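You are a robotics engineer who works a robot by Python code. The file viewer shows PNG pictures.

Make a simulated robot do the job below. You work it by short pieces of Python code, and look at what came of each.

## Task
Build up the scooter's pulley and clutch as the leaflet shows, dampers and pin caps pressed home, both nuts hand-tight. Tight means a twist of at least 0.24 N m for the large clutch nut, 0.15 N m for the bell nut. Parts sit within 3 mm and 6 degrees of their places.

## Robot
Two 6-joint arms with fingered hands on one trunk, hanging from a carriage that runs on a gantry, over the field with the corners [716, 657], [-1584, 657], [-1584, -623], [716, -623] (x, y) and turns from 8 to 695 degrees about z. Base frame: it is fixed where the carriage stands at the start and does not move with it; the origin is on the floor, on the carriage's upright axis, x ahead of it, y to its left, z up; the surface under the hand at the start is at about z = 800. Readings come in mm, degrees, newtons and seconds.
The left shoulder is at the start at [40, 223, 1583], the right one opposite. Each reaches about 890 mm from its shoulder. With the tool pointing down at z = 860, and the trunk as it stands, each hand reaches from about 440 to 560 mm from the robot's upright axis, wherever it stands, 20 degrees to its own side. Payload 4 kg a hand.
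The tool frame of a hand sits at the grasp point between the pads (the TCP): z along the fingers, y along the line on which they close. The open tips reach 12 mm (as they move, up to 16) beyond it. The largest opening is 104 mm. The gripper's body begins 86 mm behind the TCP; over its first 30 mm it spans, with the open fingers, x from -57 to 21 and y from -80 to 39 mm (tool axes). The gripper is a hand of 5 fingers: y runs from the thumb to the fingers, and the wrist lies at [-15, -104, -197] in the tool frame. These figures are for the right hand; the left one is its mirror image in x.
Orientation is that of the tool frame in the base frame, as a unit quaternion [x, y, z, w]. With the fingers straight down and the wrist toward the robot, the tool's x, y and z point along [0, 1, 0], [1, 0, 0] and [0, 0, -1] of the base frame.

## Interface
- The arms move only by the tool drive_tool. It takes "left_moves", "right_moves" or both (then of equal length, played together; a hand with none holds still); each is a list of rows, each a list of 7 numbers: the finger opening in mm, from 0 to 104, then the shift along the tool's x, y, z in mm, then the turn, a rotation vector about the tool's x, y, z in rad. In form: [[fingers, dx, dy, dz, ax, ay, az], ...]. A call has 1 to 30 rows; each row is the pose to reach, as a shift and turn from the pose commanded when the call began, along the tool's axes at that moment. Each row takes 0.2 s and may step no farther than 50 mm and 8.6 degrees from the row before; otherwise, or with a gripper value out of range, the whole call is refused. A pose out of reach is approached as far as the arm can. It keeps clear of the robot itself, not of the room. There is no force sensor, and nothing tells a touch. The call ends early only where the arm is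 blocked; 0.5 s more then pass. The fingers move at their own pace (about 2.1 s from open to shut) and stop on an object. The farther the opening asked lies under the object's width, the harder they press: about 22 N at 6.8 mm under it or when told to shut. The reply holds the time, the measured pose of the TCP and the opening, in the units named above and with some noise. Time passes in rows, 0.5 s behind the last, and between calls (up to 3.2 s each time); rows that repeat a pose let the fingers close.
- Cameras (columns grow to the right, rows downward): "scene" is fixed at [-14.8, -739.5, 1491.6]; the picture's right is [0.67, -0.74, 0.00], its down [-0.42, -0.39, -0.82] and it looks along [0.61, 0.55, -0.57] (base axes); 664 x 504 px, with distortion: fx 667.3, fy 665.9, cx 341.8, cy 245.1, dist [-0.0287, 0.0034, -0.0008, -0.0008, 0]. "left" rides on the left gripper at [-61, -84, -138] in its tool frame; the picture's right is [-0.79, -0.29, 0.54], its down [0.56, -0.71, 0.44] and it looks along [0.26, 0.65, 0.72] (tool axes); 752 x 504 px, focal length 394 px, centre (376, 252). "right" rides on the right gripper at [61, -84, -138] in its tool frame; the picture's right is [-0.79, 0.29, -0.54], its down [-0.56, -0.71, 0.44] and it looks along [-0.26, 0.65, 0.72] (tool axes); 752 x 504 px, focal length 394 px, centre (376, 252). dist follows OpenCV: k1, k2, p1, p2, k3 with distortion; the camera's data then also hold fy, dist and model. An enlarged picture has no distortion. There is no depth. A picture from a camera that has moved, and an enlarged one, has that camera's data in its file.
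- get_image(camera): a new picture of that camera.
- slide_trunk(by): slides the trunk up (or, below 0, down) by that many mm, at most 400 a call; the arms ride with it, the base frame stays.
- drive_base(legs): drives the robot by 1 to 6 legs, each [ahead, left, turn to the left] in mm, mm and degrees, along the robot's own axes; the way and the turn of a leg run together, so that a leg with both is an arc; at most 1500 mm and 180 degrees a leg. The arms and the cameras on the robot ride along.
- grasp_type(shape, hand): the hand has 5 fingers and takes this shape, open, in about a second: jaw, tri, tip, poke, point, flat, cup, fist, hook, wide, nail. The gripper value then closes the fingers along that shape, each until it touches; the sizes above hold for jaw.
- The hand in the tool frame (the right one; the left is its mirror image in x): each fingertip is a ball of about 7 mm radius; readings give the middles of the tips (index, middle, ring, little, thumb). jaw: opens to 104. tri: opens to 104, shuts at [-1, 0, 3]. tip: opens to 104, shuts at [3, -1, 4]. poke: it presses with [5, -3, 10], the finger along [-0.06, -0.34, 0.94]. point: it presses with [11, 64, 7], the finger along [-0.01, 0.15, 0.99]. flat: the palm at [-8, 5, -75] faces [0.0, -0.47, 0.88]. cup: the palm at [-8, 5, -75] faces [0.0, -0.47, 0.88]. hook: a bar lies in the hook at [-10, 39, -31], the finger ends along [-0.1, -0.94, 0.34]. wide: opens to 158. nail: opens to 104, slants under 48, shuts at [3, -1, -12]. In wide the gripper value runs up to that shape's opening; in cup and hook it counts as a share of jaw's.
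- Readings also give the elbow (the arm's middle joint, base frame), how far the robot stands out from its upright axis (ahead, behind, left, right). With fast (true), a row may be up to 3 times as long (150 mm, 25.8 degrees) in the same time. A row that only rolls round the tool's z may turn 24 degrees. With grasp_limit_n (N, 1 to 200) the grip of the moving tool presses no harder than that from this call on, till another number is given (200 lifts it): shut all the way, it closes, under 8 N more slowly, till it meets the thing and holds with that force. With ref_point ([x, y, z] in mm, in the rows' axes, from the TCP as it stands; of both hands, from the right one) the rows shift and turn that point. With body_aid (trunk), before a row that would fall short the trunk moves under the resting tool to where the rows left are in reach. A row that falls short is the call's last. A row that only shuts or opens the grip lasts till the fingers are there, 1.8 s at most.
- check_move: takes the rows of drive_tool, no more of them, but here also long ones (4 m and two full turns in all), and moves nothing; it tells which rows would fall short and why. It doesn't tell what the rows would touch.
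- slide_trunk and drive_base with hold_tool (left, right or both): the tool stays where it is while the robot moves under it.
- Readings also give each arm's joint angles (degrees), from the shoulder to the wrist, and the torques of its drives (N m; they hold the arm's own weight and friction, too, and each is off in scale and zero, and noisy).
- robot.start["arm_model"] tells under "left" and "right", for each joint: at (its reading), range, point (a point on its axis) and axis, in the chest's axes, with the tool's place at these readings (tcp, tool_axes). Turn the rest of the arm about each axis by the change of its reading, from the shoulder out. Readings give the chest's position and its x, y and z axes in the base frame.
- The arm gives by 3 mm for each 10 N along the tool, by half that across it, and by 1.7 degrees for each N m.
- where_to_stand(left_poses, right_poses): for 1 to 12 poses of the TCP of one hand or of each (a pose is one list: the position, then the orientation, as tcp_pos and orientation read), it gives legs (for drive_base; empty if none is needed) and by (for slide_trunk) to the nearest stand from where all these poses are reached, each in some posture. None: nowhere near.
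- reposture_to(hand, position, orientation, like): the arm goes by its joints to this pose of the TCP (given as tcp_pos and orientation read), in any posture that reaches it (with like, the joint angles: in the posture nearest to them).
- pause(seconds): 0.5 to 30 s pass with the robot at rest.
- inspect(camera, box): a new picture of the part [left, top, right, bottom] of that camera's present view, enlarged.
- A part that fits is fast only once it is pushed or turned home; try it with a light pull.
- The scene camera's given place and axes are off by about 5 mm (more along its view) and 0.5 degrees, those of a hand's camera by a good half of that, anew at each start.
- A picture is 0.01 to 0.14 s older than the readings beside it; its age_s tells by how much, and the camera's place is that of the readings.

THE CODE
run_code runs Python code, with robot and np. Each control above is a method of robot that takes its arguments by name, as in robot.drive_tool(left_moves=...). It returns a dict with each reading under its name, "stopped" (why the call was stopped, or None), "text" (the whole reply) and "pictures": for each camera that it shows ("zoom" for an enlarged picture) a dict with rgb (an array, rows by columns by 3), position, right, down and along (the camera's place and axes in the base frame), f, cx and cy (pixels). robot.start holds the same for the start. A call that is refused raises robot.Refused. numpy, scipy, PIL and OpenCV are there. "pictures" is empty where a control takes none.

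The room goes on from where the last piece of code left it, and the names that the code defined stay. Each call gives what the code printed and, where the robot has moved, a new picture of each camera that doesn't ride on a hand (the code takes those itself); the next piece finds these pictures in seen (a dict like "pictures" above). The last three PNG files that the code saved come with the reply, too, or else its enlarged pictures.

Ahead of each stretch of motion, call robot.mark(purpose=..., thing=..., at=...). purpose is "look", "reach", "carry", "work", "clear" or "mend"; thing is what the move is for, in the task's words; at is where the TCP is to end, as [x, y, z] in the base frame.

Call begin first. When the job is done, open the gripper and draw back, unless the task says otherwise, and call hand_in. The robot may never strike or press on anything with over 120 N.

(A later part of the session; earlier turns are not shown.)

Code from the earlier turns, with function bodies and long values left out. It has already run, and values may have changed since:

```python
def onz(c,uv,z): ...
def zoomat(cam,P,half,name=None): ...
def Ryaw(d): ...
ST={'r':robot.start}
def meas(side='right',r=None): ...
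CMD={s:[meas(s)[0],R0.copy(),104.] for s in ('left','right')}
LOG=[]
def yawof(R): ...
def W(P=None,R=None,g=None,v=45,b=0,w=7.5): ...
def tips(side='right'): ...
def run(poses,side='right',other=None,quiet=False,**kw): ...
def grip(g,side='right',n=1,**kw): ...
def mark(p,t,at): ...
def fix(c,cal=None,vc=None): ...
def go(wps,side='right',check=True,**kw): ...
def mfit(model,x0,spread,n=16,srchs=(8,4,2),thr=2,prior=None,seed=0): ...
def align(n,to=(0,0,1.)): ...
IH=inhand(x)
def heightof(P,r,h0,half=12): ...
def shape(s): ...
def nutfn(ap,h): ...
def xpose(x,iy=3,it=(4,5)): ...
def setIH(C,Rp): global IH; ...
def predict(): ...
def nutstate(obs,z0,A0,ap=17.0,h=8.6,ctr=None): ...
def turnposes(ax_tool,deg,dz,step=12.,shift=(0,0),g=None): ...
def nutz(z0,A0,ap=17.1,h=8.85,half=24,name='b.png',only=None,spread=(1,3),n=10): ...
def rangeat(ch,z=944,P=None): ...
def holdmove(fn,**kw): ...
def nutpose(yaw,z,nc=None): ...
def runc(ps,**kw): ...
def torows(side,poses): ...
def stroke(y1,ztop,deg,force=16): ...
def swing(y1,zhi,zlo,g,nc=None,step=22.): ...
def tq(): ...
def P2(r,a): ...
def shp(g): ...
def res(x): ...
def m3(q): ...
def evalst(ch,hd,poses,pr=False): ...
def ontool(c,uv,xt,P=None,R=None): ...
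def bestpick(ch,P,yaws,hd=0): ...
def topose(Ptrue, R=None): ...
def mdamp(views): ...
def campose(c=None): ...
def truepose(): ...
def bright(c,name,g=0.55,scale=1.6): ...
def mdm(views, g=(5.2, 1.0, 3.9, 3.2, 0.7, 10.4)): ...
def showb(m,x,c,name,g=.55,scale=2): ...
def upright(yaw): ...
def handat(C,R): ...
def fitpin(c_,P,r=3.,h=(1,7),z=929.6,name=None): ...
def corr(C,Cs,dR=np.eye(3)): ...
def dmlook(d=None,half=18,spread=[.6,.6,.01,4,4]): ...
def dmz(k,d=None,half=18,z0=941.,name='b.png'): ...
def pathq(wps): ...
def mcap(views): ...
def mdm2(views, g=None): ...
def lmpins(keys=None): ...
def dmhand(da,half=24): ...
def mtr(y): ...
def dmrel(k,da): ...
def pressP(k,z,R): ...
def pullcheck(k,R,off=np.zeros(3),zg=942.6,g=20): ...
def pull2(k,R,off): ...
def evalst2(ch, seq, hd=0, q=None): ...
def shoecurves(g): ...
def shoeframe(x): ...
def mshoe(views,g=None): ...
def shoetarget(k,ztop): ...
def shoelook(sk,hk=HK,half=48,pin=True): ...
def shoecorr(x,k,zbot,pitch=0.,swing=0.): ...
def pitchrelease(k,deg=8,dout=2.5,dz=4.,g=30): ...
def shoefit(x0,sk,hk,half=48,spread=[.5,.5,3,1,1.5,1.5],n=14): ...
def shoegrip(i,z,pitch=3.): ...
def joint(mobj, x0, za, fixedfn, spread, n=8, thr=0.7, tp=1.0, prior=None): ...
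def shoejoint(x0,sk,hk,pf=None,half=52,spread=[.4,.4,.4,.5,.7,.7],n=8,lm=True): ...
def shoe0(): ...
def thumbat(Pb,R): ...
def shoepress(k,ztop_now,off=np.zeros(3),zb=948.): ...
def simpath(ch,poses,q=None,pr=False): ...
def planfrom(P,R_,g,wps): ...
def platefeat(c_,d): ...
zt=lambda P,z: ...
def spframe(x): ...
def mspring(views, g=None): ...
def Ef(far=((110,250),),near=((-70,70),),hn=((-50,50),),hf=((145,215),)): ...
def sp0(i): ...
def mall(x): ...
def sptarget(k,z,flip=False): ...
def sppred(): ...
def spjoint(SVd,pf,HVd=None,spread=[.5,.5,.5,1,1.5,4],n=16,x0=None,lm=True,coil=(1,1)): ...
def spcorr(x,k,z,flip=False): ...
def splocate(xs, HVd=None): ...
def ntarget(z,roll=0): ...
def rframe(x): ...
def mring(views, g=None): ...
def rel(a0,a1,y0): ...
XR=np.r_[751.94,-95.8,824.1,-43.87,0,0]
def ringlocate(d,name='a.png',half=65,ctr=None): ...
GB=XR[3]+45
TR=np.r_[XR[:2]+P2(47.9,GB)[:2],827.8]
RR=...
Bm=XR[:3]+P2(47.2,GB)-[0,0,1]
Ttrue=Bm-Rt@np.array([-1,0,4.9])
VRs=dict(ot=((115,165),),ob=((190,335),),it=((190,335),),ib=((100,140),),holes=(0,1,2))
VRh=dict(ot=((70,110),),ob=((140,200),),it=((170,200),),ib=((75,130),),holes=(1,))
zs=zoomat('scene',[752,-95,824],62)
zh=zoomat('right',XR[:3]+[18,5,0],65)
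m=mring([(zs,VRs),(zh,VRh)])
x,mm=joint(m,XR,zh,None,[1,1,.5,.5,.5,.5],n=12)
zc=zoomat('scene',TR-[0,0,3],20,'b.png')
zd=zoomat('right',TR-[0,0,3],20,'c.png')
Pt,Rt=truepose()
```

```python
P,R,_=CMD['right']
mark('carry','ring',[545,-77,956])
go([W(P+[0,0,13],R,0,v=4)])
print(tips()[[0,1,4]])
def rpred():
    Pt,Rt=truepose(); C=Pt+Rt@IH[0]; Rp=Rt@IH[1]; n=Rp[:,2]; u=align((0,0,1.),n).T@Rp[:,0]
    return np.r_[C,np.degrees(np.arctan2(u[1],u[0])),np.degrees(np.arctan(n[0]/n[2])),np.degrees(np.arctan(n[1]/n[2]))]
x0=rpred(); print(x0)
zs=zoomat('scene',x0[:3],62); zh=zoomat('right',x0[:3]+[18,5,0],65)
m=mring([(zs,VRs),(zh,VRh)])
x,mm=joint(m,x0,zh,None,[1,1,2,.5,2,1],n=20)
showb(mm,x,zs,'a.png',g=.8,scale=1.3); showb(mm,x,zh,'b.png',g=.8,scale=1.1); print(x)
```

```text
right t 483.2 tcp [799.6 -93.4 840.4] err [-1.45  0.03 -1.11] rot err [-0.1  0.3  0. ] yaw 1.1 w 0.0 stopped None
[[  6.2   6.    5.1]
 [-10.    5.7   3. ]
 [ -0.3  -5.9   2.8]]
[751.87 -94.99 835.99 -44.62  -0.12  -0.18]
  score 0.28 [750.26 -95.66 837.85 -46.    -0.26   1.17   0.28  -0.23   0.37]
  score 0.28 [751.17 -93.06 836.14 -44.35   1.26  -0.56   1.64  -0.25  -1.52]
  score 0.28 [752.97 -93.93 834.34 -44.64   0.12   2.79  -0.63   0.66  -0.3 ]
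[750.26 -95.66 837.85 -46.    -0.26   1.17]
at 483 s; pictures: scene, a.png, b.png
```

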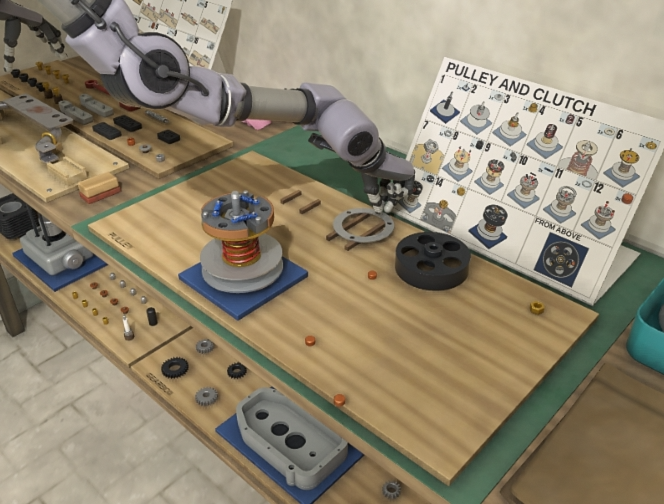

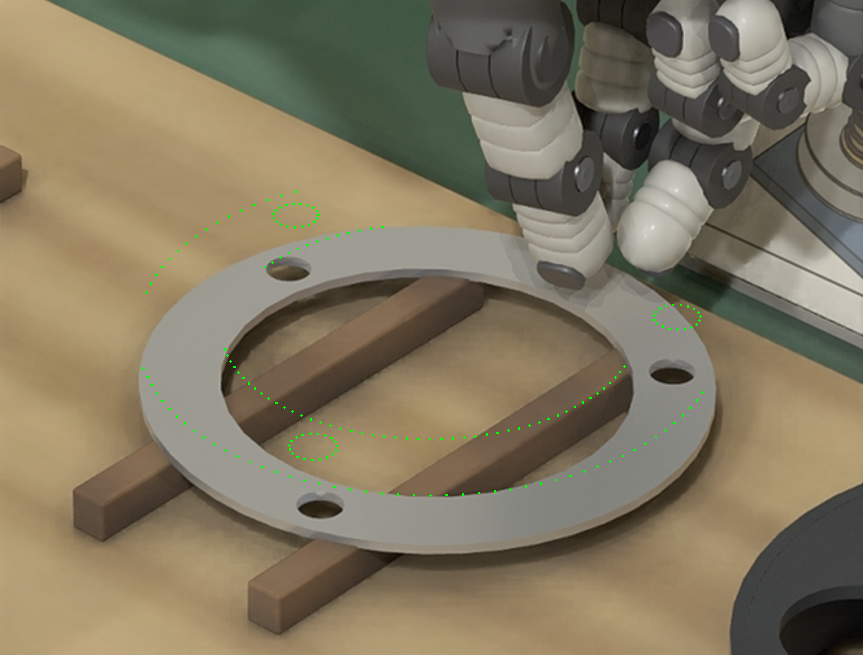

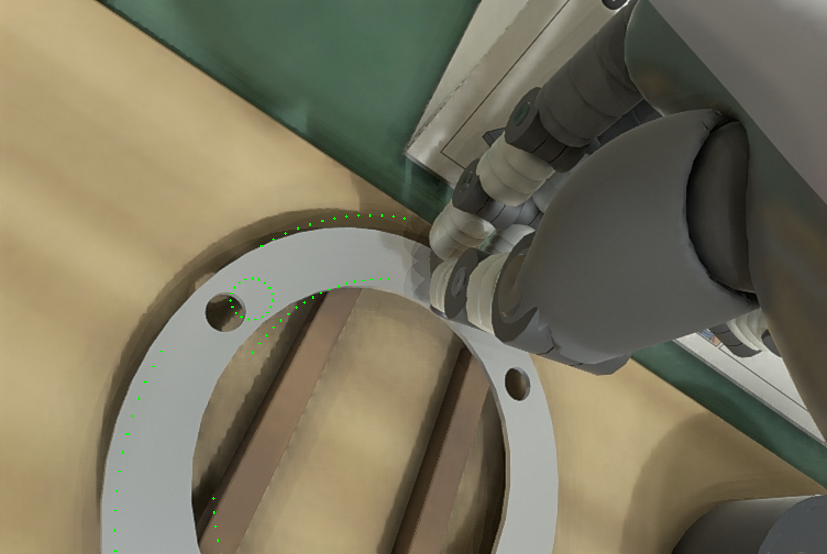

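```python
def ballsil(c,B,r):
    v=B-fix(c)['position']; v/=np.linalg.norm(v); a=np.cross(v,[0,0,1.]); a/=np.linalg.norm(a); b=np.cross(v,a); t=np.linspace(0,2*np.pi,40)[:,None]
    return B+r*(np.cos(t)*a+np.sin(t)*b)
Pt0=np.array([798.74,-94.18,827.84]); Rt0=truepose()[1]
T0=np.array([[6.1,12.3,3.6],[-9.7,10.5,3.1],[-.5,-13.5,3.2]])
Bs=[Pt0+Rt0@t for t in T0]; print(Bs)
for c_,n_ in((zc,'a.png'),(zd,'b.png')):
    showb(lambda y:[(c_,ballsil(c_,B,7)) for B in Bs]+[(c_,B[None]) for B in Bs],None,c_,n_,g=.8,scale=1.3)
zs=zoomat('scene',XR[:3],62); m=mring([(zs,dict(ot=((115,165),),ob=((190,335),),it=((190,335),),ib=((90,140),),holes=(0,1,2)))])
y=mfit(lambda y:m(np.r_[y[0],y[1],824.1,y[2],0,0]),np.r_[750.5,-95,-44],[1,1,1],n=16,thr=.7); XR=np.r_[y[0],y[1],824.1,y[2],0,0]; print(XR)
```

```text
[array([811.03, -87.87, 824.58]), array([ 809.49, -103.69,  825.04]), array([785.35, -94.92, 824.26])]
  score 0.94 [751.64 -94.4  -44.03]
  score 0.94 [751.64 -94.4  -44.03]
  score 0.94 [751.64 -94.4  -44.03]
[751.64 -94.4  824.1  -44.03   0.     0.  ]
at 483 s; pictures: a.png, b.png
```

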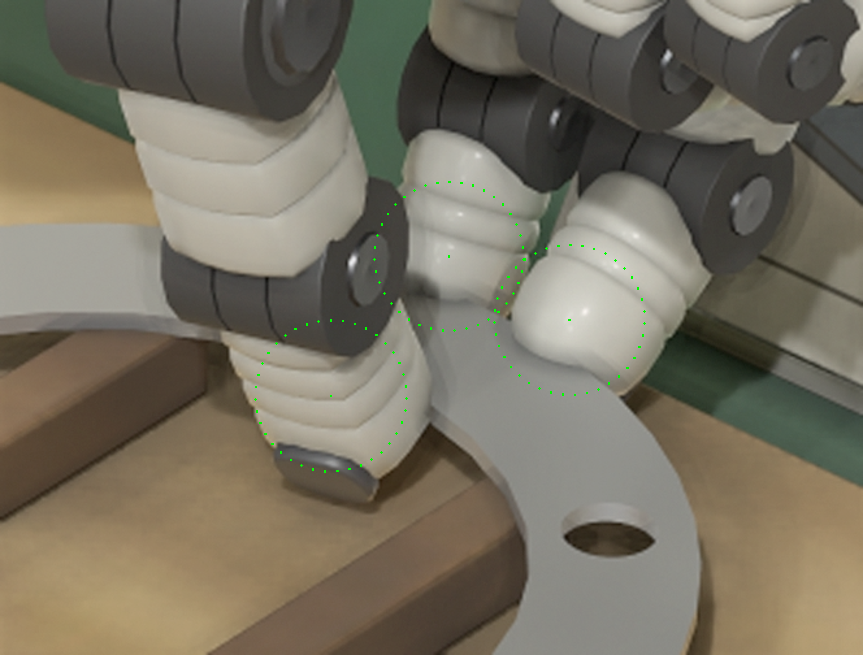

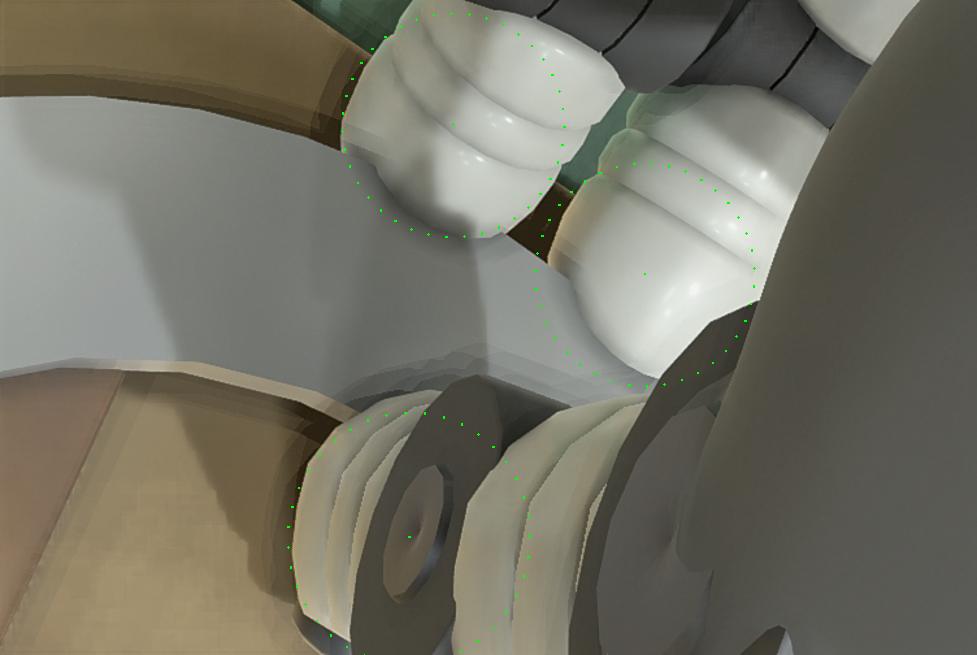

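```python
print(list(LOG[-1].keys()))
def tps(r):
    k=[k for k in r if 'tip' in k and 'right' in k][0]; return np.array(r[k])
for i,r in enumerate(LOG):
    w=r.get('right_grip_width')
    try: P=np.array(r['right_tcp_pos'])
    except: continue
    if w is not None and (w>104.5 or (w>85 and P[2]<880 and P[0]>640)) :
        sv=ST['r']; ST['r']=r; T=tips(); Pm,Rm=meas(); ST['r']=sv
        print(i,r.get('time'),P,round(yawof(Rm)),np.round(Rm[2,:2]*57.3,1),w,T.tolist())
```

```text
['stopped', 'text', 'clock', 'left_tcp_pos', 'left_orientation', 'left_grip_width', 'left_shape', 'left_fingertips', 'left_joint angles', 'left_joint torques', 'left_elbow', 'right_tcp_pos', 'right_orientation', 'right_grip_width', 'right_shape', 'right_fingertips', 'right_joint angles', 'right_joint torques', 'right_elbow', "right joints allow a turn about the tool's z of", 'trunk travel left (down, up)', 'robot x, y, heading', 'stands out', 'chest position', 'chest axes', 'pictures']
32 None [761.8  76.4 917. ] -72 [-8.2  0.6] 154.2 [[14.2, 82.8, -13.8], [-10.1, 83.6, -13.6], [-33.4, 76.2, -14.1], [-58.7, 71.4, -32.0], [0.6, -83.9, -13.0]]
33 None [760.2  76.5 872.1] -72 [-8.2  0.6] 157.0 [[13.8, 85.7, -17.3], [-9.9, 85.9, -16.4], [-34.3, 86.0, -20.5], [-59.7, 76.2, -37.2], [0.7, -84.4, -14.3]]
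34 None [752.6  72.1 826. ] -72 [-8.2  0.6] 120.4 [[11.5, 62.9, -0.8], [-10.4, 65.9, -0.5], [-32.4, 66.9, -4.1], [-56.0, 61.7, -23.0], [-0.7, -64.3, -2.0]]
35 None [753.2  72.9 824.9] -72 [-8.2  0.7] 119.8 [[12.1, 66.6, -1.4], [-10.0, 66.1, -1.0], [-32.4, 66.9, -4.1], [-56.0, 61.7, -23.0], [0.4, -67.5, -2.7]]
36 None [753.7  73.4 825.3] -72 [-8.1  0.6] 98.0 [[11.0, 59.1, 1.8], [-10.5, 56.3, 2.9], [-30.5, 54.1, 0.9], [-54.0, 49.8, -15.6], [-1.5, -59.5, 0.7]]
38 None [751.8  77.3 824.7] -66 [-8.   0.4] 119.8 [[11.6, 67.2, -1.9], [-10.3, 68.4, -0.9], [-32.2, 67.7, -5.0], [-55.8, 60.5, -21.5], [0.1, -67.4, -2.8]]
39 None [754.1  77.7 825.3] -66 [-8.1  0.1] 103.8 [[11.0, 57.5, 3.1], [-10.0, 56.9, 4.3], [-29.5, 50.9, 0.0], [-52.7, 45.9, -13.3], [-1.5, -58.9, 2.4]]
41 None [746.8  94.3 865.9] -97 [ 0.1 -0. ] 116.3 [[10.6, 65.0, -0.9], [-9.5, 64.1, 0.6], [-32.6, 64.9, -2.8], [-55.6, 57.6, -19.8], [-0.1, -65.0, -1.9]]
42 None [747.4  93.1 844.8] -97 [0.1 0.1] 115.7 [[10.6, 65.0, -0.9], [-9.5, 64.1, 0.6], [-32.6, 64.9, -2.8], [-55.5, 55.0, -19.0], [-0.5, -65.8, -1.9]]
43 None [747.9  94.5 830.7] -97 [0.1 0.2] 116.0 [[10.6, 65.0, -0.9], [-9.5, 65.0, 0.3], [-32.6, 64.9, -2.8], [-55.5, 55.0, -19.0], [-0.5, -65.8, -1.9]]
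44 None [751.1  94.6 832.9] -97 [ 0.3 -0.6] 117.7 [[11.6, 54.7, 4.3], [-9.9, 56.5, 3.6], [-29.7, 51.3, 0.8], [-53.6, 45.8, -14.1], [-1.6, -63.3, -1.0]]
45 None [749.4  95.  829.2] -97 [ 0.1 -0.1] 121.7 [[10.8, 57.3, 3.9], [-10.1, 59.3, 3.7], [-31.3, 52.7, -0.3], [-53.6, 45.8, -14.1], [0.0, -66.7, -3.9]]
46 None [751.7  98.1 827.9] -98 [0.1 3.1] 122.9 [[11.1, 58.8, 3.8], [-10.0, 60.3, 3.0], [-30.8, 54.3, -0.4], [-53.6, 45.8, -14.1], [-1.4, -67.2, -4.4]]
47 None [745.4  98.8 824.2] -97 [-0.1  3.7] 149.9 [[13.2, 78.4, -10.3], [-10.2, 78.3, -9.0], [-33.0, 77.7, -11.7], [-57.6, 70.7, -31.2], [0.2, -85.0, -14.2]]
48 None [748.9  98.9 825.7] -97 [-0.1  3.7] 122.0 [[11.9, 65.9, -1.3], [-10.1, 66.1, -1.1], [-31.8, 67.5, -4.4], [-56.1, 62.0, -23.0], [0.6, -68.0, -2.9]]
49 None [749.1  98.8 825.8] -97 [0.1 3. ] 100.3 [[10.5, 55.9, 4.1], [-10.3, 58.1, 4.2], [-31.3, 53.8, 0.5], [-52.7, 47.8, -15.3], [0.2, -60.1, 0.3]]
50 None [747.   98.  825.6] -97 [-0.1  3.6] 140.0 [[13.0, 75.8, -8.8], [-10.0, 76.5, -9.1], [-33.5, 76.4, -11.2], [-58.0, 69.8, -29.8], [0.1, -77.1, -10.4]]
at 483 s; pictures: none, as the robot has not moved
```

```python
for i,r in enumerate(LOG[28:66],28):
    try: P=np.array(r['right_tcp_pos'])
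    except: continue
    sv=ST['r']; ST['r']=r; T=tips(); Pm,Rm=meas(); ST['r']=sv
    print(i,r['clock'],r['right_shape'],P,round(yawof(Rm)),np.round(Rm[2,:2]*57.3,1),r['right_grip_width'],T[[0,1,2,4]].tolist(),np.round(r['right_joint torques'],1)[3:])
```

```text
28 65.9 tri [511.5 -44.5 953.3] -20 [-0.1  0.1] 53.2 [[8.6, 33.7, 3.5], [-10.4, 32.7, 4.2], [-27.5, -5.1, -65.1], [0.3, -35.6, 3.6]] [ 5.8 -0.9  0.8  0.1]
29 67.9 tri [510.  -44.7 928.5] -20 [1.2 0. ] 53.2 [[8.6, 33.7, 3.5], [-10.4, 32.7, 4.2], [-27.5, -5.1, -65.1], [0.3, -35.6, 3.6]] [ 5.8 -0.8  0.7 -0. ]
30 69.4 tri [509.9 -44.9 928.6] -20 [1.2 0. ] 68.4 [[9.2, 40.5, 4.3], [-9.9, 41.4, 4.2], [-25.5, -6.8, -56.1], [0.2, -42.1, 2.2]] [ 5.1 -0.8  0.8 -0. ]
31 72.7 tri [761.9  76.7 916.9] -72 [-8.2  0.6] 101.3 [[11.5, 57.7, 3.5], [-10.3, 59.5, 3.9], [-25.5, -6.8, -56.1], [0.0, -60.4, 2.1]] [ 6.8 -1.1  0.  -0.1]
32 73.6 wide [761.8  76.4 917. ] -72 [-8.2  0.6] 154.2 [[14.2, 82.8, -13.8], [-10.1, 83.6, -13.6], [-33.4, 76.2, -14.1], [0.6, -83.9, -13.0]] [ 6.6 -1.3 -0.   0. ]
33 74.8 wide [760.2  76.5 872.1] -72 [-8.2  0.6] 157.0 [[13.8, 85.7, -17.3], [-9.9, 85.9, -16.4], [-34.3, 86.0, -20.5], [0.7, -84.4, -14.3]] [ 6.1 -1.3  0.2  0.1]
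34 76.8 wide [752.6  72.1 826. ] -72 [-8.2  0.6] 120.4 [[11.5, 62.9, -0.8], [-10.4, 65.9, -0.5], [-32.4, 66.9, -4.1], [-0.7, -64.3, -2.0]] [ 5.6 -0.9 -0.1  0. ]
35 77.4 wide [753.2  72.9 824.9] -72 [-8.2  0.7] 119.8 [[12.1, 66.6, -1.4], [-10.0, 66.1, -1.0], [-32.4, 66.9, -4.1], [0.4, -67.5, -2.7]] [ 5.5 -0.8 -0.2  0.1]
36 78.7 wide [753.7  73.4 825.3] -72 [-8.1  0.6] 98.0 [[11.0, 59.1, 1.8], [-10.5, 56.3, 2.9], [-30.5, 54.1, 0.9], [-1.5, -59.5, 0.7]] [ 4.8 -0.4 -0.1 -0. ]
37 83.6 wide [ 571.1  143.5 1002.6] 18 [-0.3 -0.1] 101.8 [[10.3, 53.4, 5.1], [-10.1, 58.0, 4.1], [-31.0, 56.9, 1.3], [0.1, -59.2, 1.5]] [ 7.5 -0.7  0.9 -0. ]
38 87.8 wide [751.8  77.3 824.7] -66 [-8.   0.4] 119.8 [[11.6, 67.2, -1.9], [-10.3, 68.4, -0.9], [-32.2, 67.7, -5.0], [0.1, -67.4, -2.8]] [ 5.8 -1.1  0.  -0. ]
39 89.3 wide [754.1  77.7 825.3] -66 [-8.1  0.1] 103.8 [[11.0, 57.5, 3.1], [-10.0, 56.9, 4.3], [-29.5, 50.9, 0.0], [-1.5, -58.9, 2.4]] [ 4.8 -0.6  0.2 -0.2]
40 91.0 wide [756.2  79.2 853.5] -66 [-8.1  0.2] 83.5 [[10.0, 48.7, 3.8], [-10.0, 48.7, 4.0], [-29.7, 49.3, 0.9], [-0.1, -50.0, 3.3]] [ 6.1 -1.1  0.1  0. ]
41 93.2 wide [746.8  94.3 865.9] -97 [ 0.1 -0. ] 116.3 [[10.6, 65.0, -0.9], [-9.5, 64.1, 0.6], [-32.6, 64.9, -2.8], [-0.1, -65.0, -1.9]] [ 5.7 -1.2 -0.  -0.1]
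42 94.1 wide [747.4  93.1 844.8] -97 [0.1 0.1] 115.7 [[10.6, 65.0, -0.9], [-9.5, 64.1, 0.6], [-32.6, 64.9, -2.8], [-0.5, -65.8, -1.9]] [ 6.3 -1.3 -0.   0.1]
43 95.2 wide [747.9  94.5 830.7] -97 [0.1 0.2] 116.0 [[10.6, 65.0, -0.9], [-9.5, 65.0, 0.3], [-32.6, 64.9, -2.8], [-0.5, -65.8, -1.9]] [ 5.9 -1.   0.2  0. ]
44 96.5 wide [751.1  94.6 832.9] -97 [ 0.3 -0.6] 117.7 [[11.6, 54.7, 4.3], [-9.9, 56.5, 3.6], [-29.7, 51.3, 0.8], [-1.6, -63.3, -1.0]] [ 4.  -0.6 -0.3 -0.2]
45 97.5 wide [749.4  95.  829.2] -97 [ 0.1 -0.1] 121.7 [[10.8, 57.3, 3.9], [-10.1, 59.3, 3.7], [-31.3, 52.7, -0.3], [0.0, -66.7, -3.9]] [ 4.5 -0.8 -0.6 -0.1]
46 98.8 wide [751.7  98.1 827.9] -98 [0.1 3.1] 122.9 [[11.1, 58.8, 3.8], [-10.0, 60.3, 3.0], [-30.8, 54.3, -0.4], [-1.4, -67.2, -4.4]] [ 2.2  0.1 -0.2 -0.2]
47 99.9 wide [745.4  98.8 824.2] -97 [-0.1  3.7] 149.9 [[13.2, 78.4, -10.3], [-10.2, 78.3, -9.0], [-33.0, 77.7, -11.7], [0.2, -85.0, -14.2]] [ 5.2 -1.  -0.3  0.1]
48 102.5 wide [748.9  98.9 825.7] -97 [-0.1  3.7] 122.0 [[11.9, 65.9, -1.3], [-10.1, 66.1, -1.1], [-31.8, 67.5, -4.4], [0.6, -68.0, -2.9]] [ 4.4 -1.  -0.4  0. ]
49 104.0 wide [749.1  98.8 825.8] -97 [0.1 3. ] 100.3 [[10.5, 55.9, 4.1], [-10.3, 58.1, 4.2], [-31.3, 53.8, 0.5], [0.2, -60.1, 0.3]] [ 4.7 -0.8 -0.4  0. ]
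50 105.9 wide [747.   98.  825.6] -97 [-0.1  3.6] 140.0 [[13.0, 75.8, -8.8], [-10.0, 76.5, -9.1], [-33.5, 76.4, -11.2], [0.1, -77.1, -10.4]] [ 5.6 -1.  -0.3 -0.1]
51 109.6 wide [702.2 114.8 891.6] -38 [ -6.1 -24.6] 103.0 [[11.1, 54.8, 4.2], [-10.4, 59.2, 4.7], [-31.4, 58.4, -0.4], [0.6, -58.5, 1.9]] [ 7.3 -1.2  0.4  0. ]
52 110.5 tri [702.2 114.9 891.6] -38 [ -6.  -24.6] 98.7 [[10.5, 58.0, 3.3], [-10.4, 59.2, 4.7], [-26.1, -7.4, -52.2], [0.6, -58.5, 1.9]] [ 7.2 -1.   0.4 -0.1]
53 111.8 tri [770.2  78.6 893.1] -38 [ -6.  -24.5] 103.5 [[10.5, 58.0, 3.3], [-10.4, 59.2, 4.7], [-26.5, -7.0, -55.2], [0.6, -58.5, 1.9]] [ 7.6 -1.   0.3 -0.1]
54 114.0 tri [783.8  74.9 861.3] -38 [ -6.  -24.7] 25.8 [[6.5, 19.2, 4.7], [-10.3, 17.6, 3.5], [-26.0, -6.5, -55.3], [0.1, -18.2, 1.0]] [ 7.6 -1.1  0.3 -0. ]
55 115.7 tri [784.7  73.1 834.6] -38 [ -5.8 -24.6] 23.1 [[7.0, 17.6, 3.8], [-10.7, 19.0, 4.2], [-26.2, -7.3, -55.3], [0.2, -19.6, 3.1]] [ 6.4 -0.9  0.2 -0. ]
56 116.5 tri [784.3  73.4 834.7] -38 [ -5.9 -24.3] 23.9 [[7.0, 19.8, 3.7], [-10.7, 19.0, 4.2], [-26.2, -7.3, -55.3], [0.2, -19.6, 3.1]] [ 5.7 -0.5 -0.1 -0. ]
57 118.6 tri [781.4  77.1 830.7] -38 [ -6.1 -24.3] 10.5 [[7.2, 12.4, 2.2], [-10.0, 11.5, 3.8], [-26.3, -6.5, -63.4], [0.8, -11.0, 2.2]] [ 8.  -1.1  0.4  0. ]
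58 120.1 tri [781.5  76.3 847.7] -38 [ -6.1 -24.3] 10.1 [[7.2, 12.4, 2.2], [-10.0, 11.5, 3.8], [-26.7, -4.7, -65.1], [-0.8, -9.8, 1.6]] [ 7.9 -1.2  0.3  0. ]
59 125.3 tri [683.5 139.2 999. ] 41 [ -0.5 -22.9] 10.3 [[6.0, 11.2, 2.9], [-10.3, 10.3, 2.4], [-26.7, -4.7, -65.1], [-0.8, -9.8, 1.6]] [ 7.6 -0.7  0.3  0. ]
60 127.2 tri [551.  -14.5 999. ] 41 [ -0.5 -22.9] 10.3 [[6.0, 11.2, 2.9], [-10.3, 10.3, 2.4], [-26.7, -4.7, -65.1], [-0.8, -9.8, 1.6]] [ 8.  -0.6  0.3  0.1]
61 129.6 tri [550.8 -14.4 947.6] 41 [ -0.5 -21.9] 9.1 [[6.0, 11.2, 2.9], [-9.9, 11.5, 4.5], [-26.7, -4.7, -65.1], [-0.8, -9.8, 1.6]] [ 8.4 -0.8  0.3 -0.1]
62 131.7 tri [551.1 -15.  935.6] 41 [ -0.6 -20.8] 9.1 [[6.0, 11.2, 2.9], [-10.1, 9.5, 4.3], [-26.7, -4.7, -65.1], [-0.8, -9.8, 1.6]] [ 8.4 -0.7  0.4 -0.1]
63 133.2 tri [551.6 -15.7 934.8] 41 [ -0.5 -20.9] 26.3 [[6.0, 19.1, 3.7], [-10.4, 18.3, 4.6], [-25.5, -6.9, -55.9], [-0.3, -20.2, 3.3]] [ 7.6 -0.6  0.4  0. ]
64 136.9 tri [ 464.5 -181.1  868.4] 30 [-0.1 -0.1] 46.1 [[7.3, 30.7, 4.0], [-9.5, 30.0, 4.6], [-26.3, -6.9, -55.4], [0.4, -31.9, 1.8]] [ 5.2 -0.4  0.6  0. ]
65 137.8 nail [ 464.7 -181.   868.4] 30 [-0.1 -0.1] 94.5 [[11.6, 57.4, 3.0], [-9.9, -2.2, -44.7], [-26.3, -6.9, -55.4], [-0.5, -57.7, 1.7]] [ 5.2 -0.3  0.7 -0. ]
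at 483 s; pictures: none, as the robot has not moved
```

```python
zq=zoomat('scene',[790,-85,820],30,'a.png'); zq2=zoomat('right',[790,-105,820],30,'b.png')
for i,r in enumerate(LOG):
    if r.get('right_shape')=='nail' and r.get('right_grip_width',99)<30: print(i,r['right_grip_width'],np.array(r['right_fingertips'])[[0,4]].tolist())
```

```text
213 13.9 [[6.9, 10.5, -12.7], [0.9, -16.8, -13.3]]
at 483 s; pictures: a.png, b.png
```

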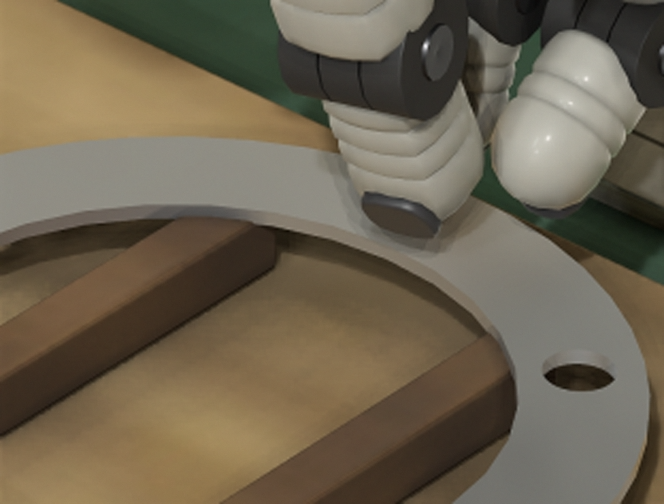

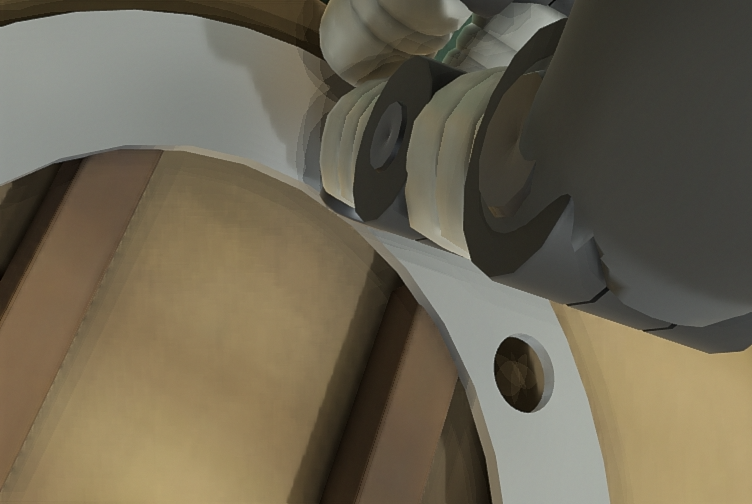

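```python
print(onz(fix(zq),(277,263),813.6),onz(fix(zq),(275,232),822.1))
def nailpose(rel,psi,X=None):
    # thumb ball 35.4 mm from the ring's middle at 'rel' past the first hole; psi: skew of the radius against the tool's y
    X=XR if X is None else X
    b=X[3]+rel; yaw=b-psi; R=Ryaw(yaw); Tb=np.r_[X[:2],0]+P2(35.4,b); P=Tb-R@np.array([.6,-14.6,0]); return P,R,yaw
for rel in (38,41):
    P,R,yw=nailpose(rel,30); I=P+R@np.array([6.7,9,0]); print(rel,P,yw,'index',I,np.linalg.norm(I[:2]-XR[:2]),'centre in tool',R.T@(np.r_[XR[:2],0]-P))
```

```text
[791.63 -75.22 813.6 ] [786.56 -78.91 822.1 ]
38 [ 798.3  -107.19    0.  ] -36.02826220772475 index [ 809.52 -107.07    0.  ] 59.2477385785765 centre in tool [-17.1  -45.26   0.  ]
41 [ 798.9  -104.73    0.  ] -33.02826220772475 index [ 810.1  -104.02    0.  ] 59.247738578576495 centre in tool [-17.1  -45.26   0.  ]
at 483 s; pictures: none, as the robot has not moved
```

```python
TR,RR,yw=nailpose(38,30); TR[2]=816.0
mark('mend','ring',TR)
go([W([797,-98,856],Ryaw(-12),15,v=20,b=8),W([793,-103,866],RR,40,v=20)])
shape('nail')
go([W(TR+[-2,1.5,30],RR,45,v=12,b=5),W(TR+[1,0,12],RR,22,v=10)])
GB=XR[3]+33
zh=zoomat('right',XR[:3]+[25,0,0],60,'a.png'); zb=zoomat('scene',TR+[-12,8,22],42,'b.png'); print(tips())
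```

```text
right t 485.6 tcp [ 792.  -103.8  864.2] err [-1.  -0.8 -1.8] rot err [-0.1  -0.05  0.29] yaw -35.7 w 37.6 stopped None
nail [[10.8, 55.3, 4.0], [-10.7, -3.1, -45.3], [-25.8, -7.1, -55.6], [-42.0, -9.7, -62.0], [0.8, -59.0, 2.2]] 96.8
right t 489.0 tcp [ 798.1 -108.4  829.5] err [-1.2  -1.21  1.5 ] rot err [-0.1  -0.05 -0.23] yaw -36.3 w 26.3 stopped None
[[  8.   18.1 -12.3]
 [-10.3  -2.6 -47.7]
 [-25.8  -7.1 -55.6]
 [-42.   -9.7 -62. ]
 [  1.4 -21.8 -13.2]]
at 489 s; pictures: scene, a.png, b.png
```

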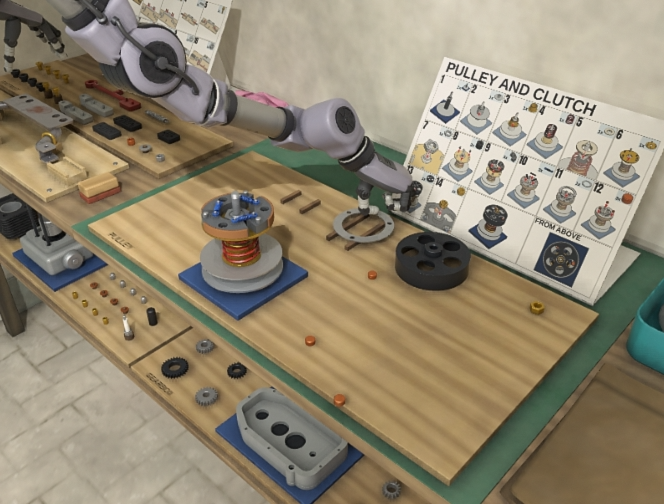

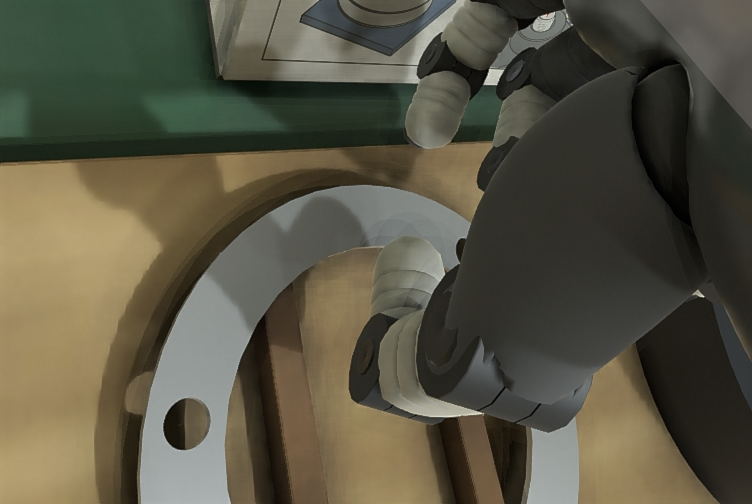

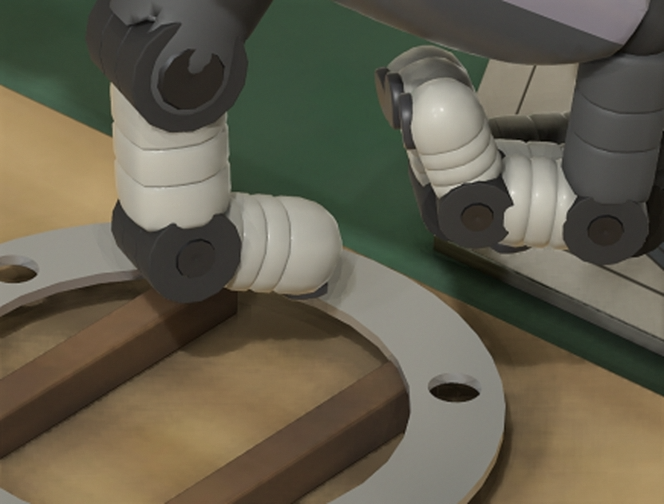

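```python
zh=ringlocate(dict(ot=((20,100),),ob=((125,140),),it=((110,140),),ib=((55,100),),holes=(1,)),half=60,ctr=XR[:3]+[25,0,0])
Pt,Rt=truepose()
zb=zoomat('scene',Pt+Rt@np.array([0,-32,-22]),26,'b.png')
```

```text
score 0.77 [ 0.07 -0.99 -0.87  0.12]
  score 0.77 [ 0.05 -0.97 -0.82  0.1 ]
  score 0.77 [ 0.06 -0.99 -0.87  0.12]
tcp [ 798.93 -108.14  827.41] yaw -36.21548377998997 band mid in tool [ 3.23 -3.56  4.3 ] [[8.0, 18.1, -12.3], [-10.3, -2.6, -47.7], [1.4, -21.8, -13.2]]
at 489 s; pictures: a.png, b.png
```

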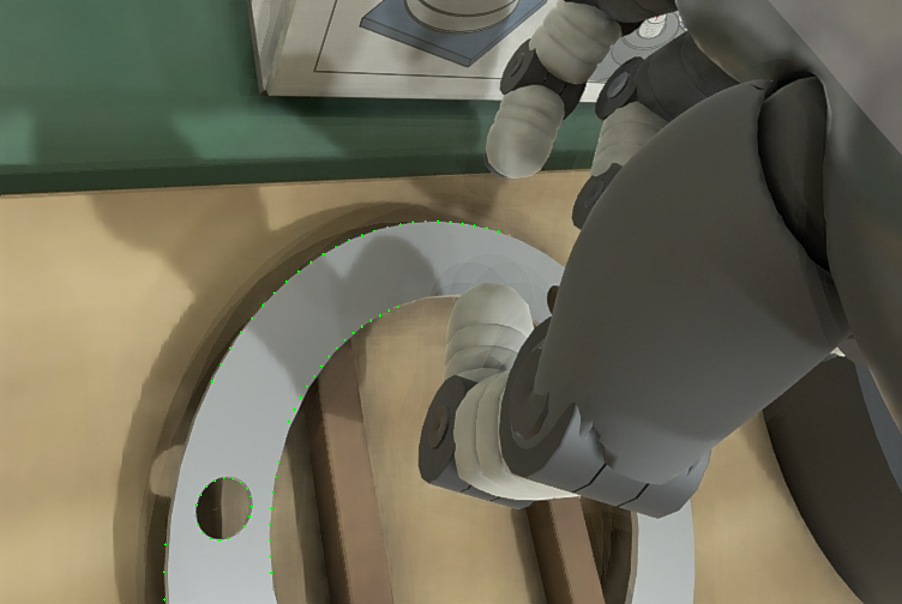

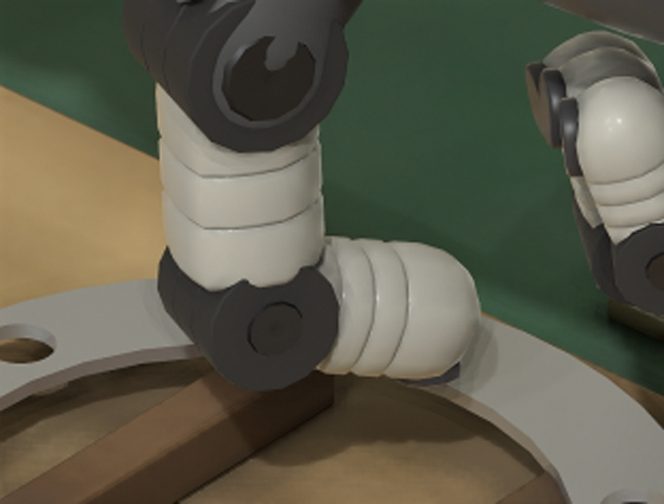

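```python
for n,uv,xs_ in [('IP hub',(276,328),(-7,-8.5,-10)),('IP bottom',(272,390),(-8.5,)),('IP back',(214,335),(-8.5,)),('IP far back',(158,275),(9,)),('MCP hub',(270,80),(-10,-12)),('MCP bottom',(268,151),(-11,)),('nail tip top',(459,363),(-3,0)),('nail tip bottom',(457,379),(-3,0)),('ball front',(481,315),(0.6,)),('phalanx bottom',(390,377),(-3,))]:
    print(n,[np.round(ontool(zb,uv,xt,Pt,Rt),1).tolist() for xt in xs_])
for n,uv,xs_ in [('IP hub',(440/1.2,425/1.2),(7,8.5,10)),('IP back',(425/1.2,485/1.2),(8.5,)),('IP back other',(520/1.2,509/1.2),(-8.5,))]:
    print('h',n,[np.round(ontool(zh,uv,xt,Pt,Rt),1).tolist() for xt in xs_])
r=robot.pause if False else None
B=[Pt+Rt@np.array([1.,-19.6,-13.2])]; showb(lambda y:[(zb,ballsil(zb,b,7)) for b in B],None,zb,'b.png',g=.8,scale=1.3)
```

```text
IP hub [[-7.0, -40.3, -17.0], [-8.5, -40.7, -18.0], [-10.0, -41.0, -18.9]]
IP bottom [[-8.5, -41.0, -9.3]]
IP back [[-8.5, -48.2, -17.9]]
IP far back [[9.0, -51.0, -15.8]]
MCP hub [[-10.0, -42.5, -53.1], [-12.0, -43.0, -54.4]]
MCP bottom [[-11.0, -42.8, -44.1]]
nail tip top [[-3.0, -16.7, -6.6], [0.0, -15.9, -4.6]]
nail tip bottom [[-3.0, -16.9, -4.3], [0.0, -16.1, -2.4]]
ball front [[0.6, -13.2, -10.7]]
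phalanx bottom [[-3.0, -25.1, -5.7]]
h IP hub [[7.0, -44.7, -20.7], [8.5, -45.9, -24.0], [10.0, -47.0, -27.2]]
h IP back [[8.5, -55.0, -25.8]]
h IP back other [[-8.5, -51.5, -25.0]]
at 489 s; pictures: b.png
```

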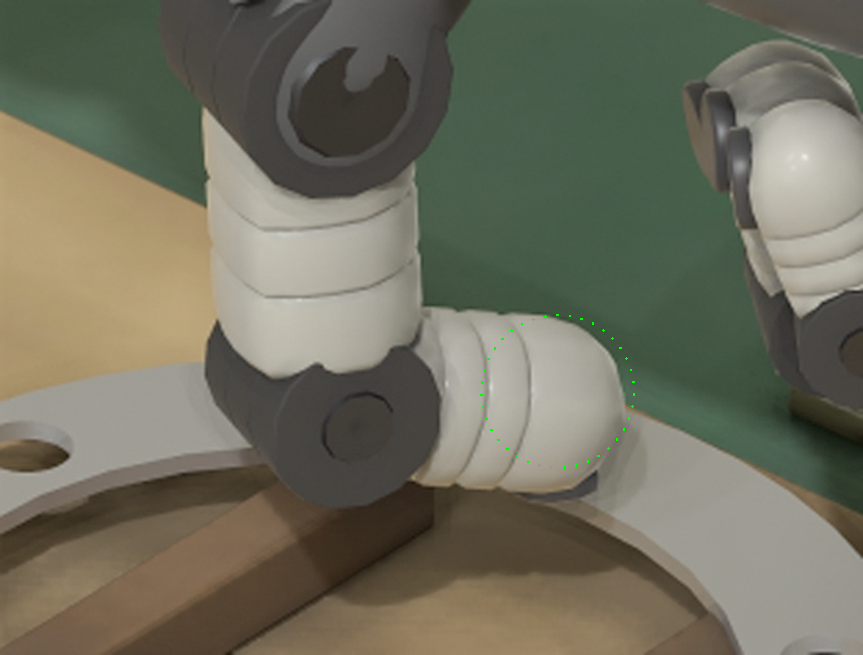

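```python
TR[2]=815.7
go([W(topose(TR),RR,22,v=5)])
zh=ringlocate(dict(ot=((30,100),),ob=((125,140),),it=((110,140),),ib=((60,100),),holes=(1,)),half=60,ctr=XR[:3]+[25,0,0])
Pt,Rt=truepose(); print('centre in tool',Rt.T@(XR[:3]-Pt))
zb=zoomat('scene',Pt+Rt@np.array([3,-4,-10]),24,'b.png')
```

```text
right t 490.1 tcp [ 797.3 -108.2  815.2] err [-1.37 -1.96 -1.09] rot err [-0.1  -0.05 -0.23] yaw -36.3 w 22.2 stopped None
  score 0.79 [ 1.07 -0.68 -0.77  0.29]
  score 0.79 [ 1.09 -0.71 -0.84  0.32]
  score 0.79 [ 1.09 -0.7  -0.84  0.31]
tcp [ 797.57 -106.97  814.66] yaw -36.33504872443496 band mid in tool [ 3.08 -1.77 -8.45] [[8.0, 18.1, -12.3], [-10.0, -3.6, -46.5], [-0.2, -19.0, -13.1]]
centre in tool [-17.1  -44.43  -9.5 ]
at 490 s; pictures: scene, a.png, b.png
```

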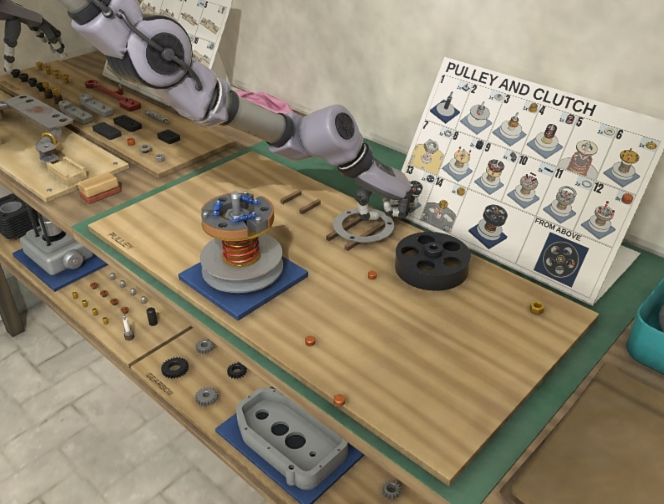

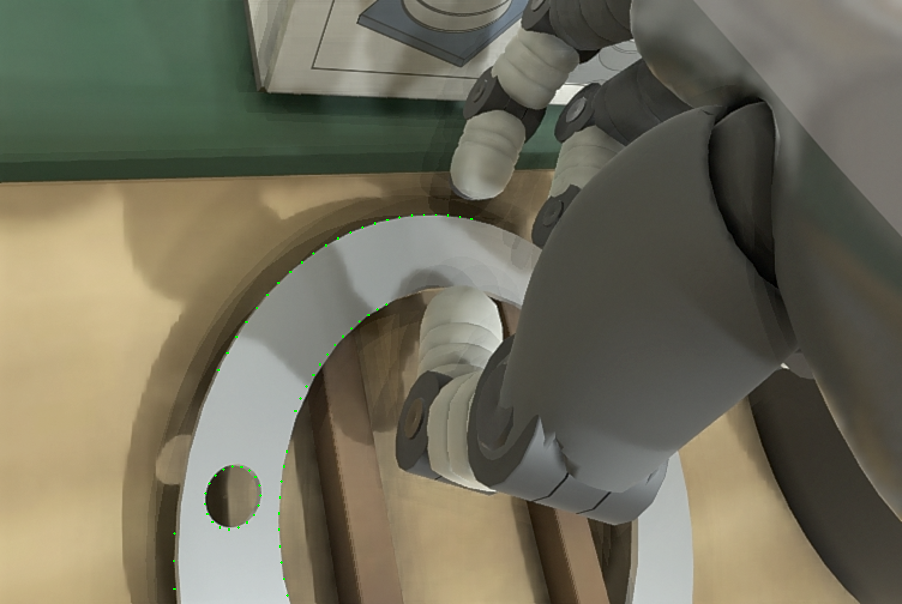

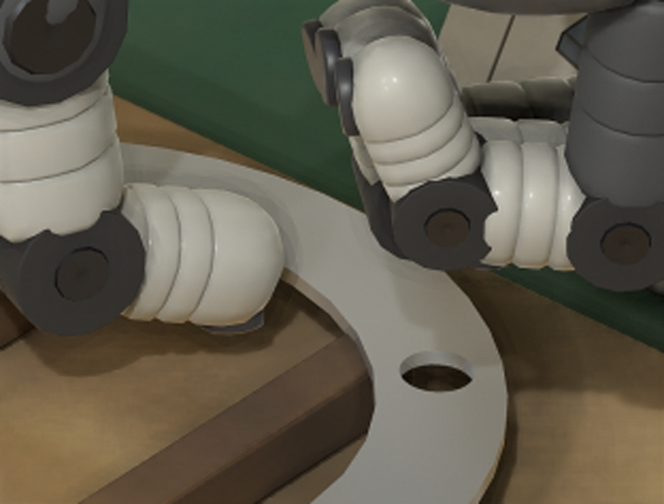

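```python
P,R,_=CMD['right']; P=P+[.5,-.3,1.1]
run([(P,R,22),(P,R,0),(P,R,0)],grasp_limit_n=9)
print(tips()[[0,4]])
VRs=dict(ot=((125,165),),ob=((190,335),),it=((190,335),),ib=((120,140),),holes=(0,1,2))
VRh=dict(ot=((45,100),),ob=((125,140),),it=((110,140),),ib=((60,100),),holes=(1,))
def rfit(x0,VRs_=None,VRh_=None,pf=None,spread=[1,1,1,.7,1,1],n=16,hc=None):
    zs=zoomat('scene',x0[:3],62); Pt,Rt=truepose(); zh=zoomat('right',Pt+Rt@np.array([8,-25,-6]),60)
    m=mring([(zs,VRs_ or VRs),(zh,VRh_ or VRh)])
    x,mm=joint(m,x0,zh,(lambda: platefeat(zh,pf)) if pf else None,spread,n=n)
    showb(mm,x,zs,'a.png',g=.8,scale=1.3); showb(mm,x,zh,'b.png',g=.8,scale=1.2); setIH(*rframe(x)); print(x,'IH',IH[0]); return x
x=rfit(XR)
Pt,Rt=truepose(); zc=zoomat('scene',Pt+Rt@np.array([3,-4,-10]),20,'c.png')
```

```text
right t 492.0 tcp [ 798.1 -108.2  817. ] err [-1.07 -1.66 -0.39] rot err [-0.1  -0.05 -0.23] yaw -36.3 w 9.6 stopped None
[[  6.7   9.3 -12.5]
 [ -0.2 -14.1 -12.7]]
  score 0.90 [751.72 -94.71 824.12 -44.27   0.02  -0.02  -0.18   0.22  -0.2 ]
  score 0.90 [751.63 -94.79 824.2  -44.27   0.02  -0.01  -0.26   0.14  -0.11]
  score 0.90 [751.72 -94.71 824.12 -44.27   0.02  -0.02  -0.17   0.21  -0.22]
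[751.72 -94.71 824.12 -44.27   0.02  -0.02] IH [-17.3  -45.23  -7.84]
at 492 s; pictures: scene, a.png, b.png, c.png
```

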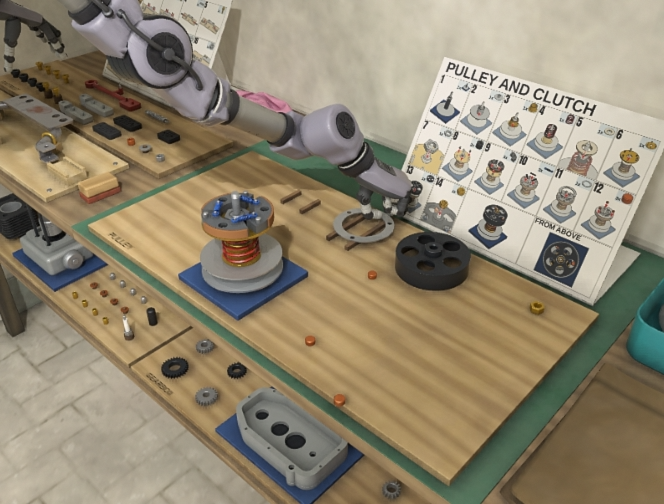

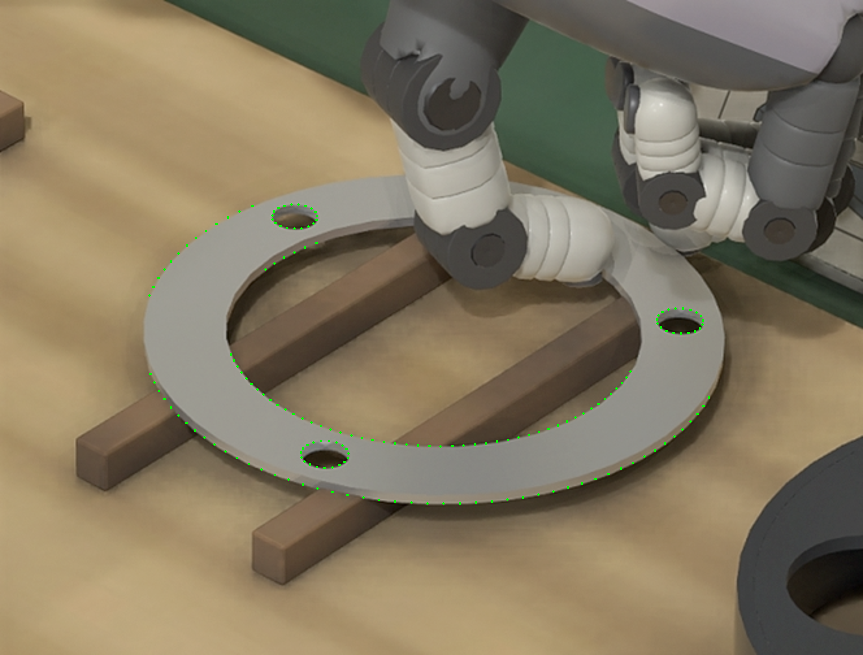

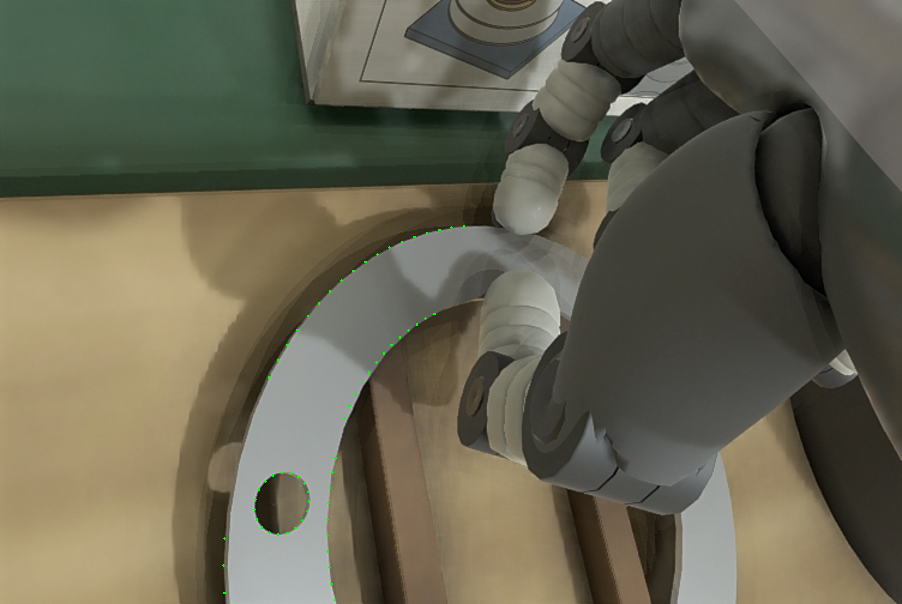

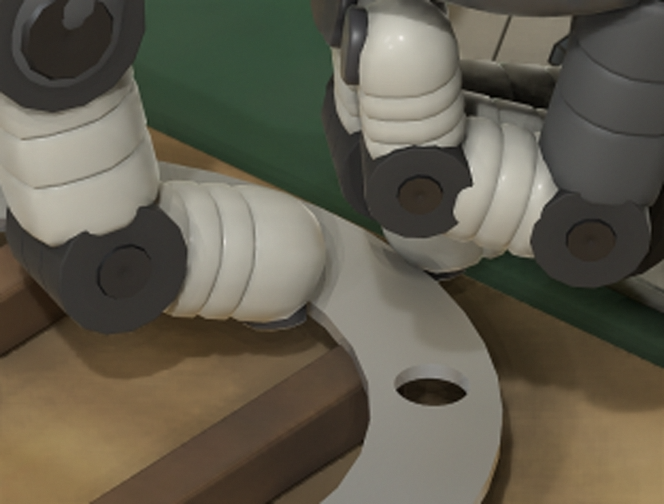

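```python
P,R,_=CMD['right']
mark('carry','ring',[532,-3,941])
go([W(P+[0,0,12],R,0,v=2.5)])
print(tips()[[0,4]])
x=rfit(rpred(),spread=[1,1,3,1,4,3],n=40)
Pt,Rt=truepose(); zc=zoomat('scene',Pt+Rt@np.array([3,-4,-10]),20,'c.png')
```

```text
right t 493.5 tcp [ 797.6 -107.8  829.6] err [-1.57 -1.26  0.21] rot err [-0.1  -0.05 -0.23] yaw -36.3 w 7.7 stopped None
[[  6.7   9.3 -12.9]
 [  0.5 -13.9 -12.3]]
  score 0.41 [748.85 -95.67 835.98 -44.02  -0.48   2.8    0.4   -0.63   4.57]
  score 0.41 [748.46 -95.14 834.   -44.64  -4.49   1.07   0.41  -1.46   0.61]
  score 0.40 [747.5  -96.26 837.15 -45.57  -4.92  -0.27  -0.08  -3.66   2.4 ]
[748.85 -95.67 835.98 -44.02  -0.48   2.8 ] IH [-18.17 -45.71  -1.87]
at 494 s; pictures: scene, a.png, b.png, c.png
```

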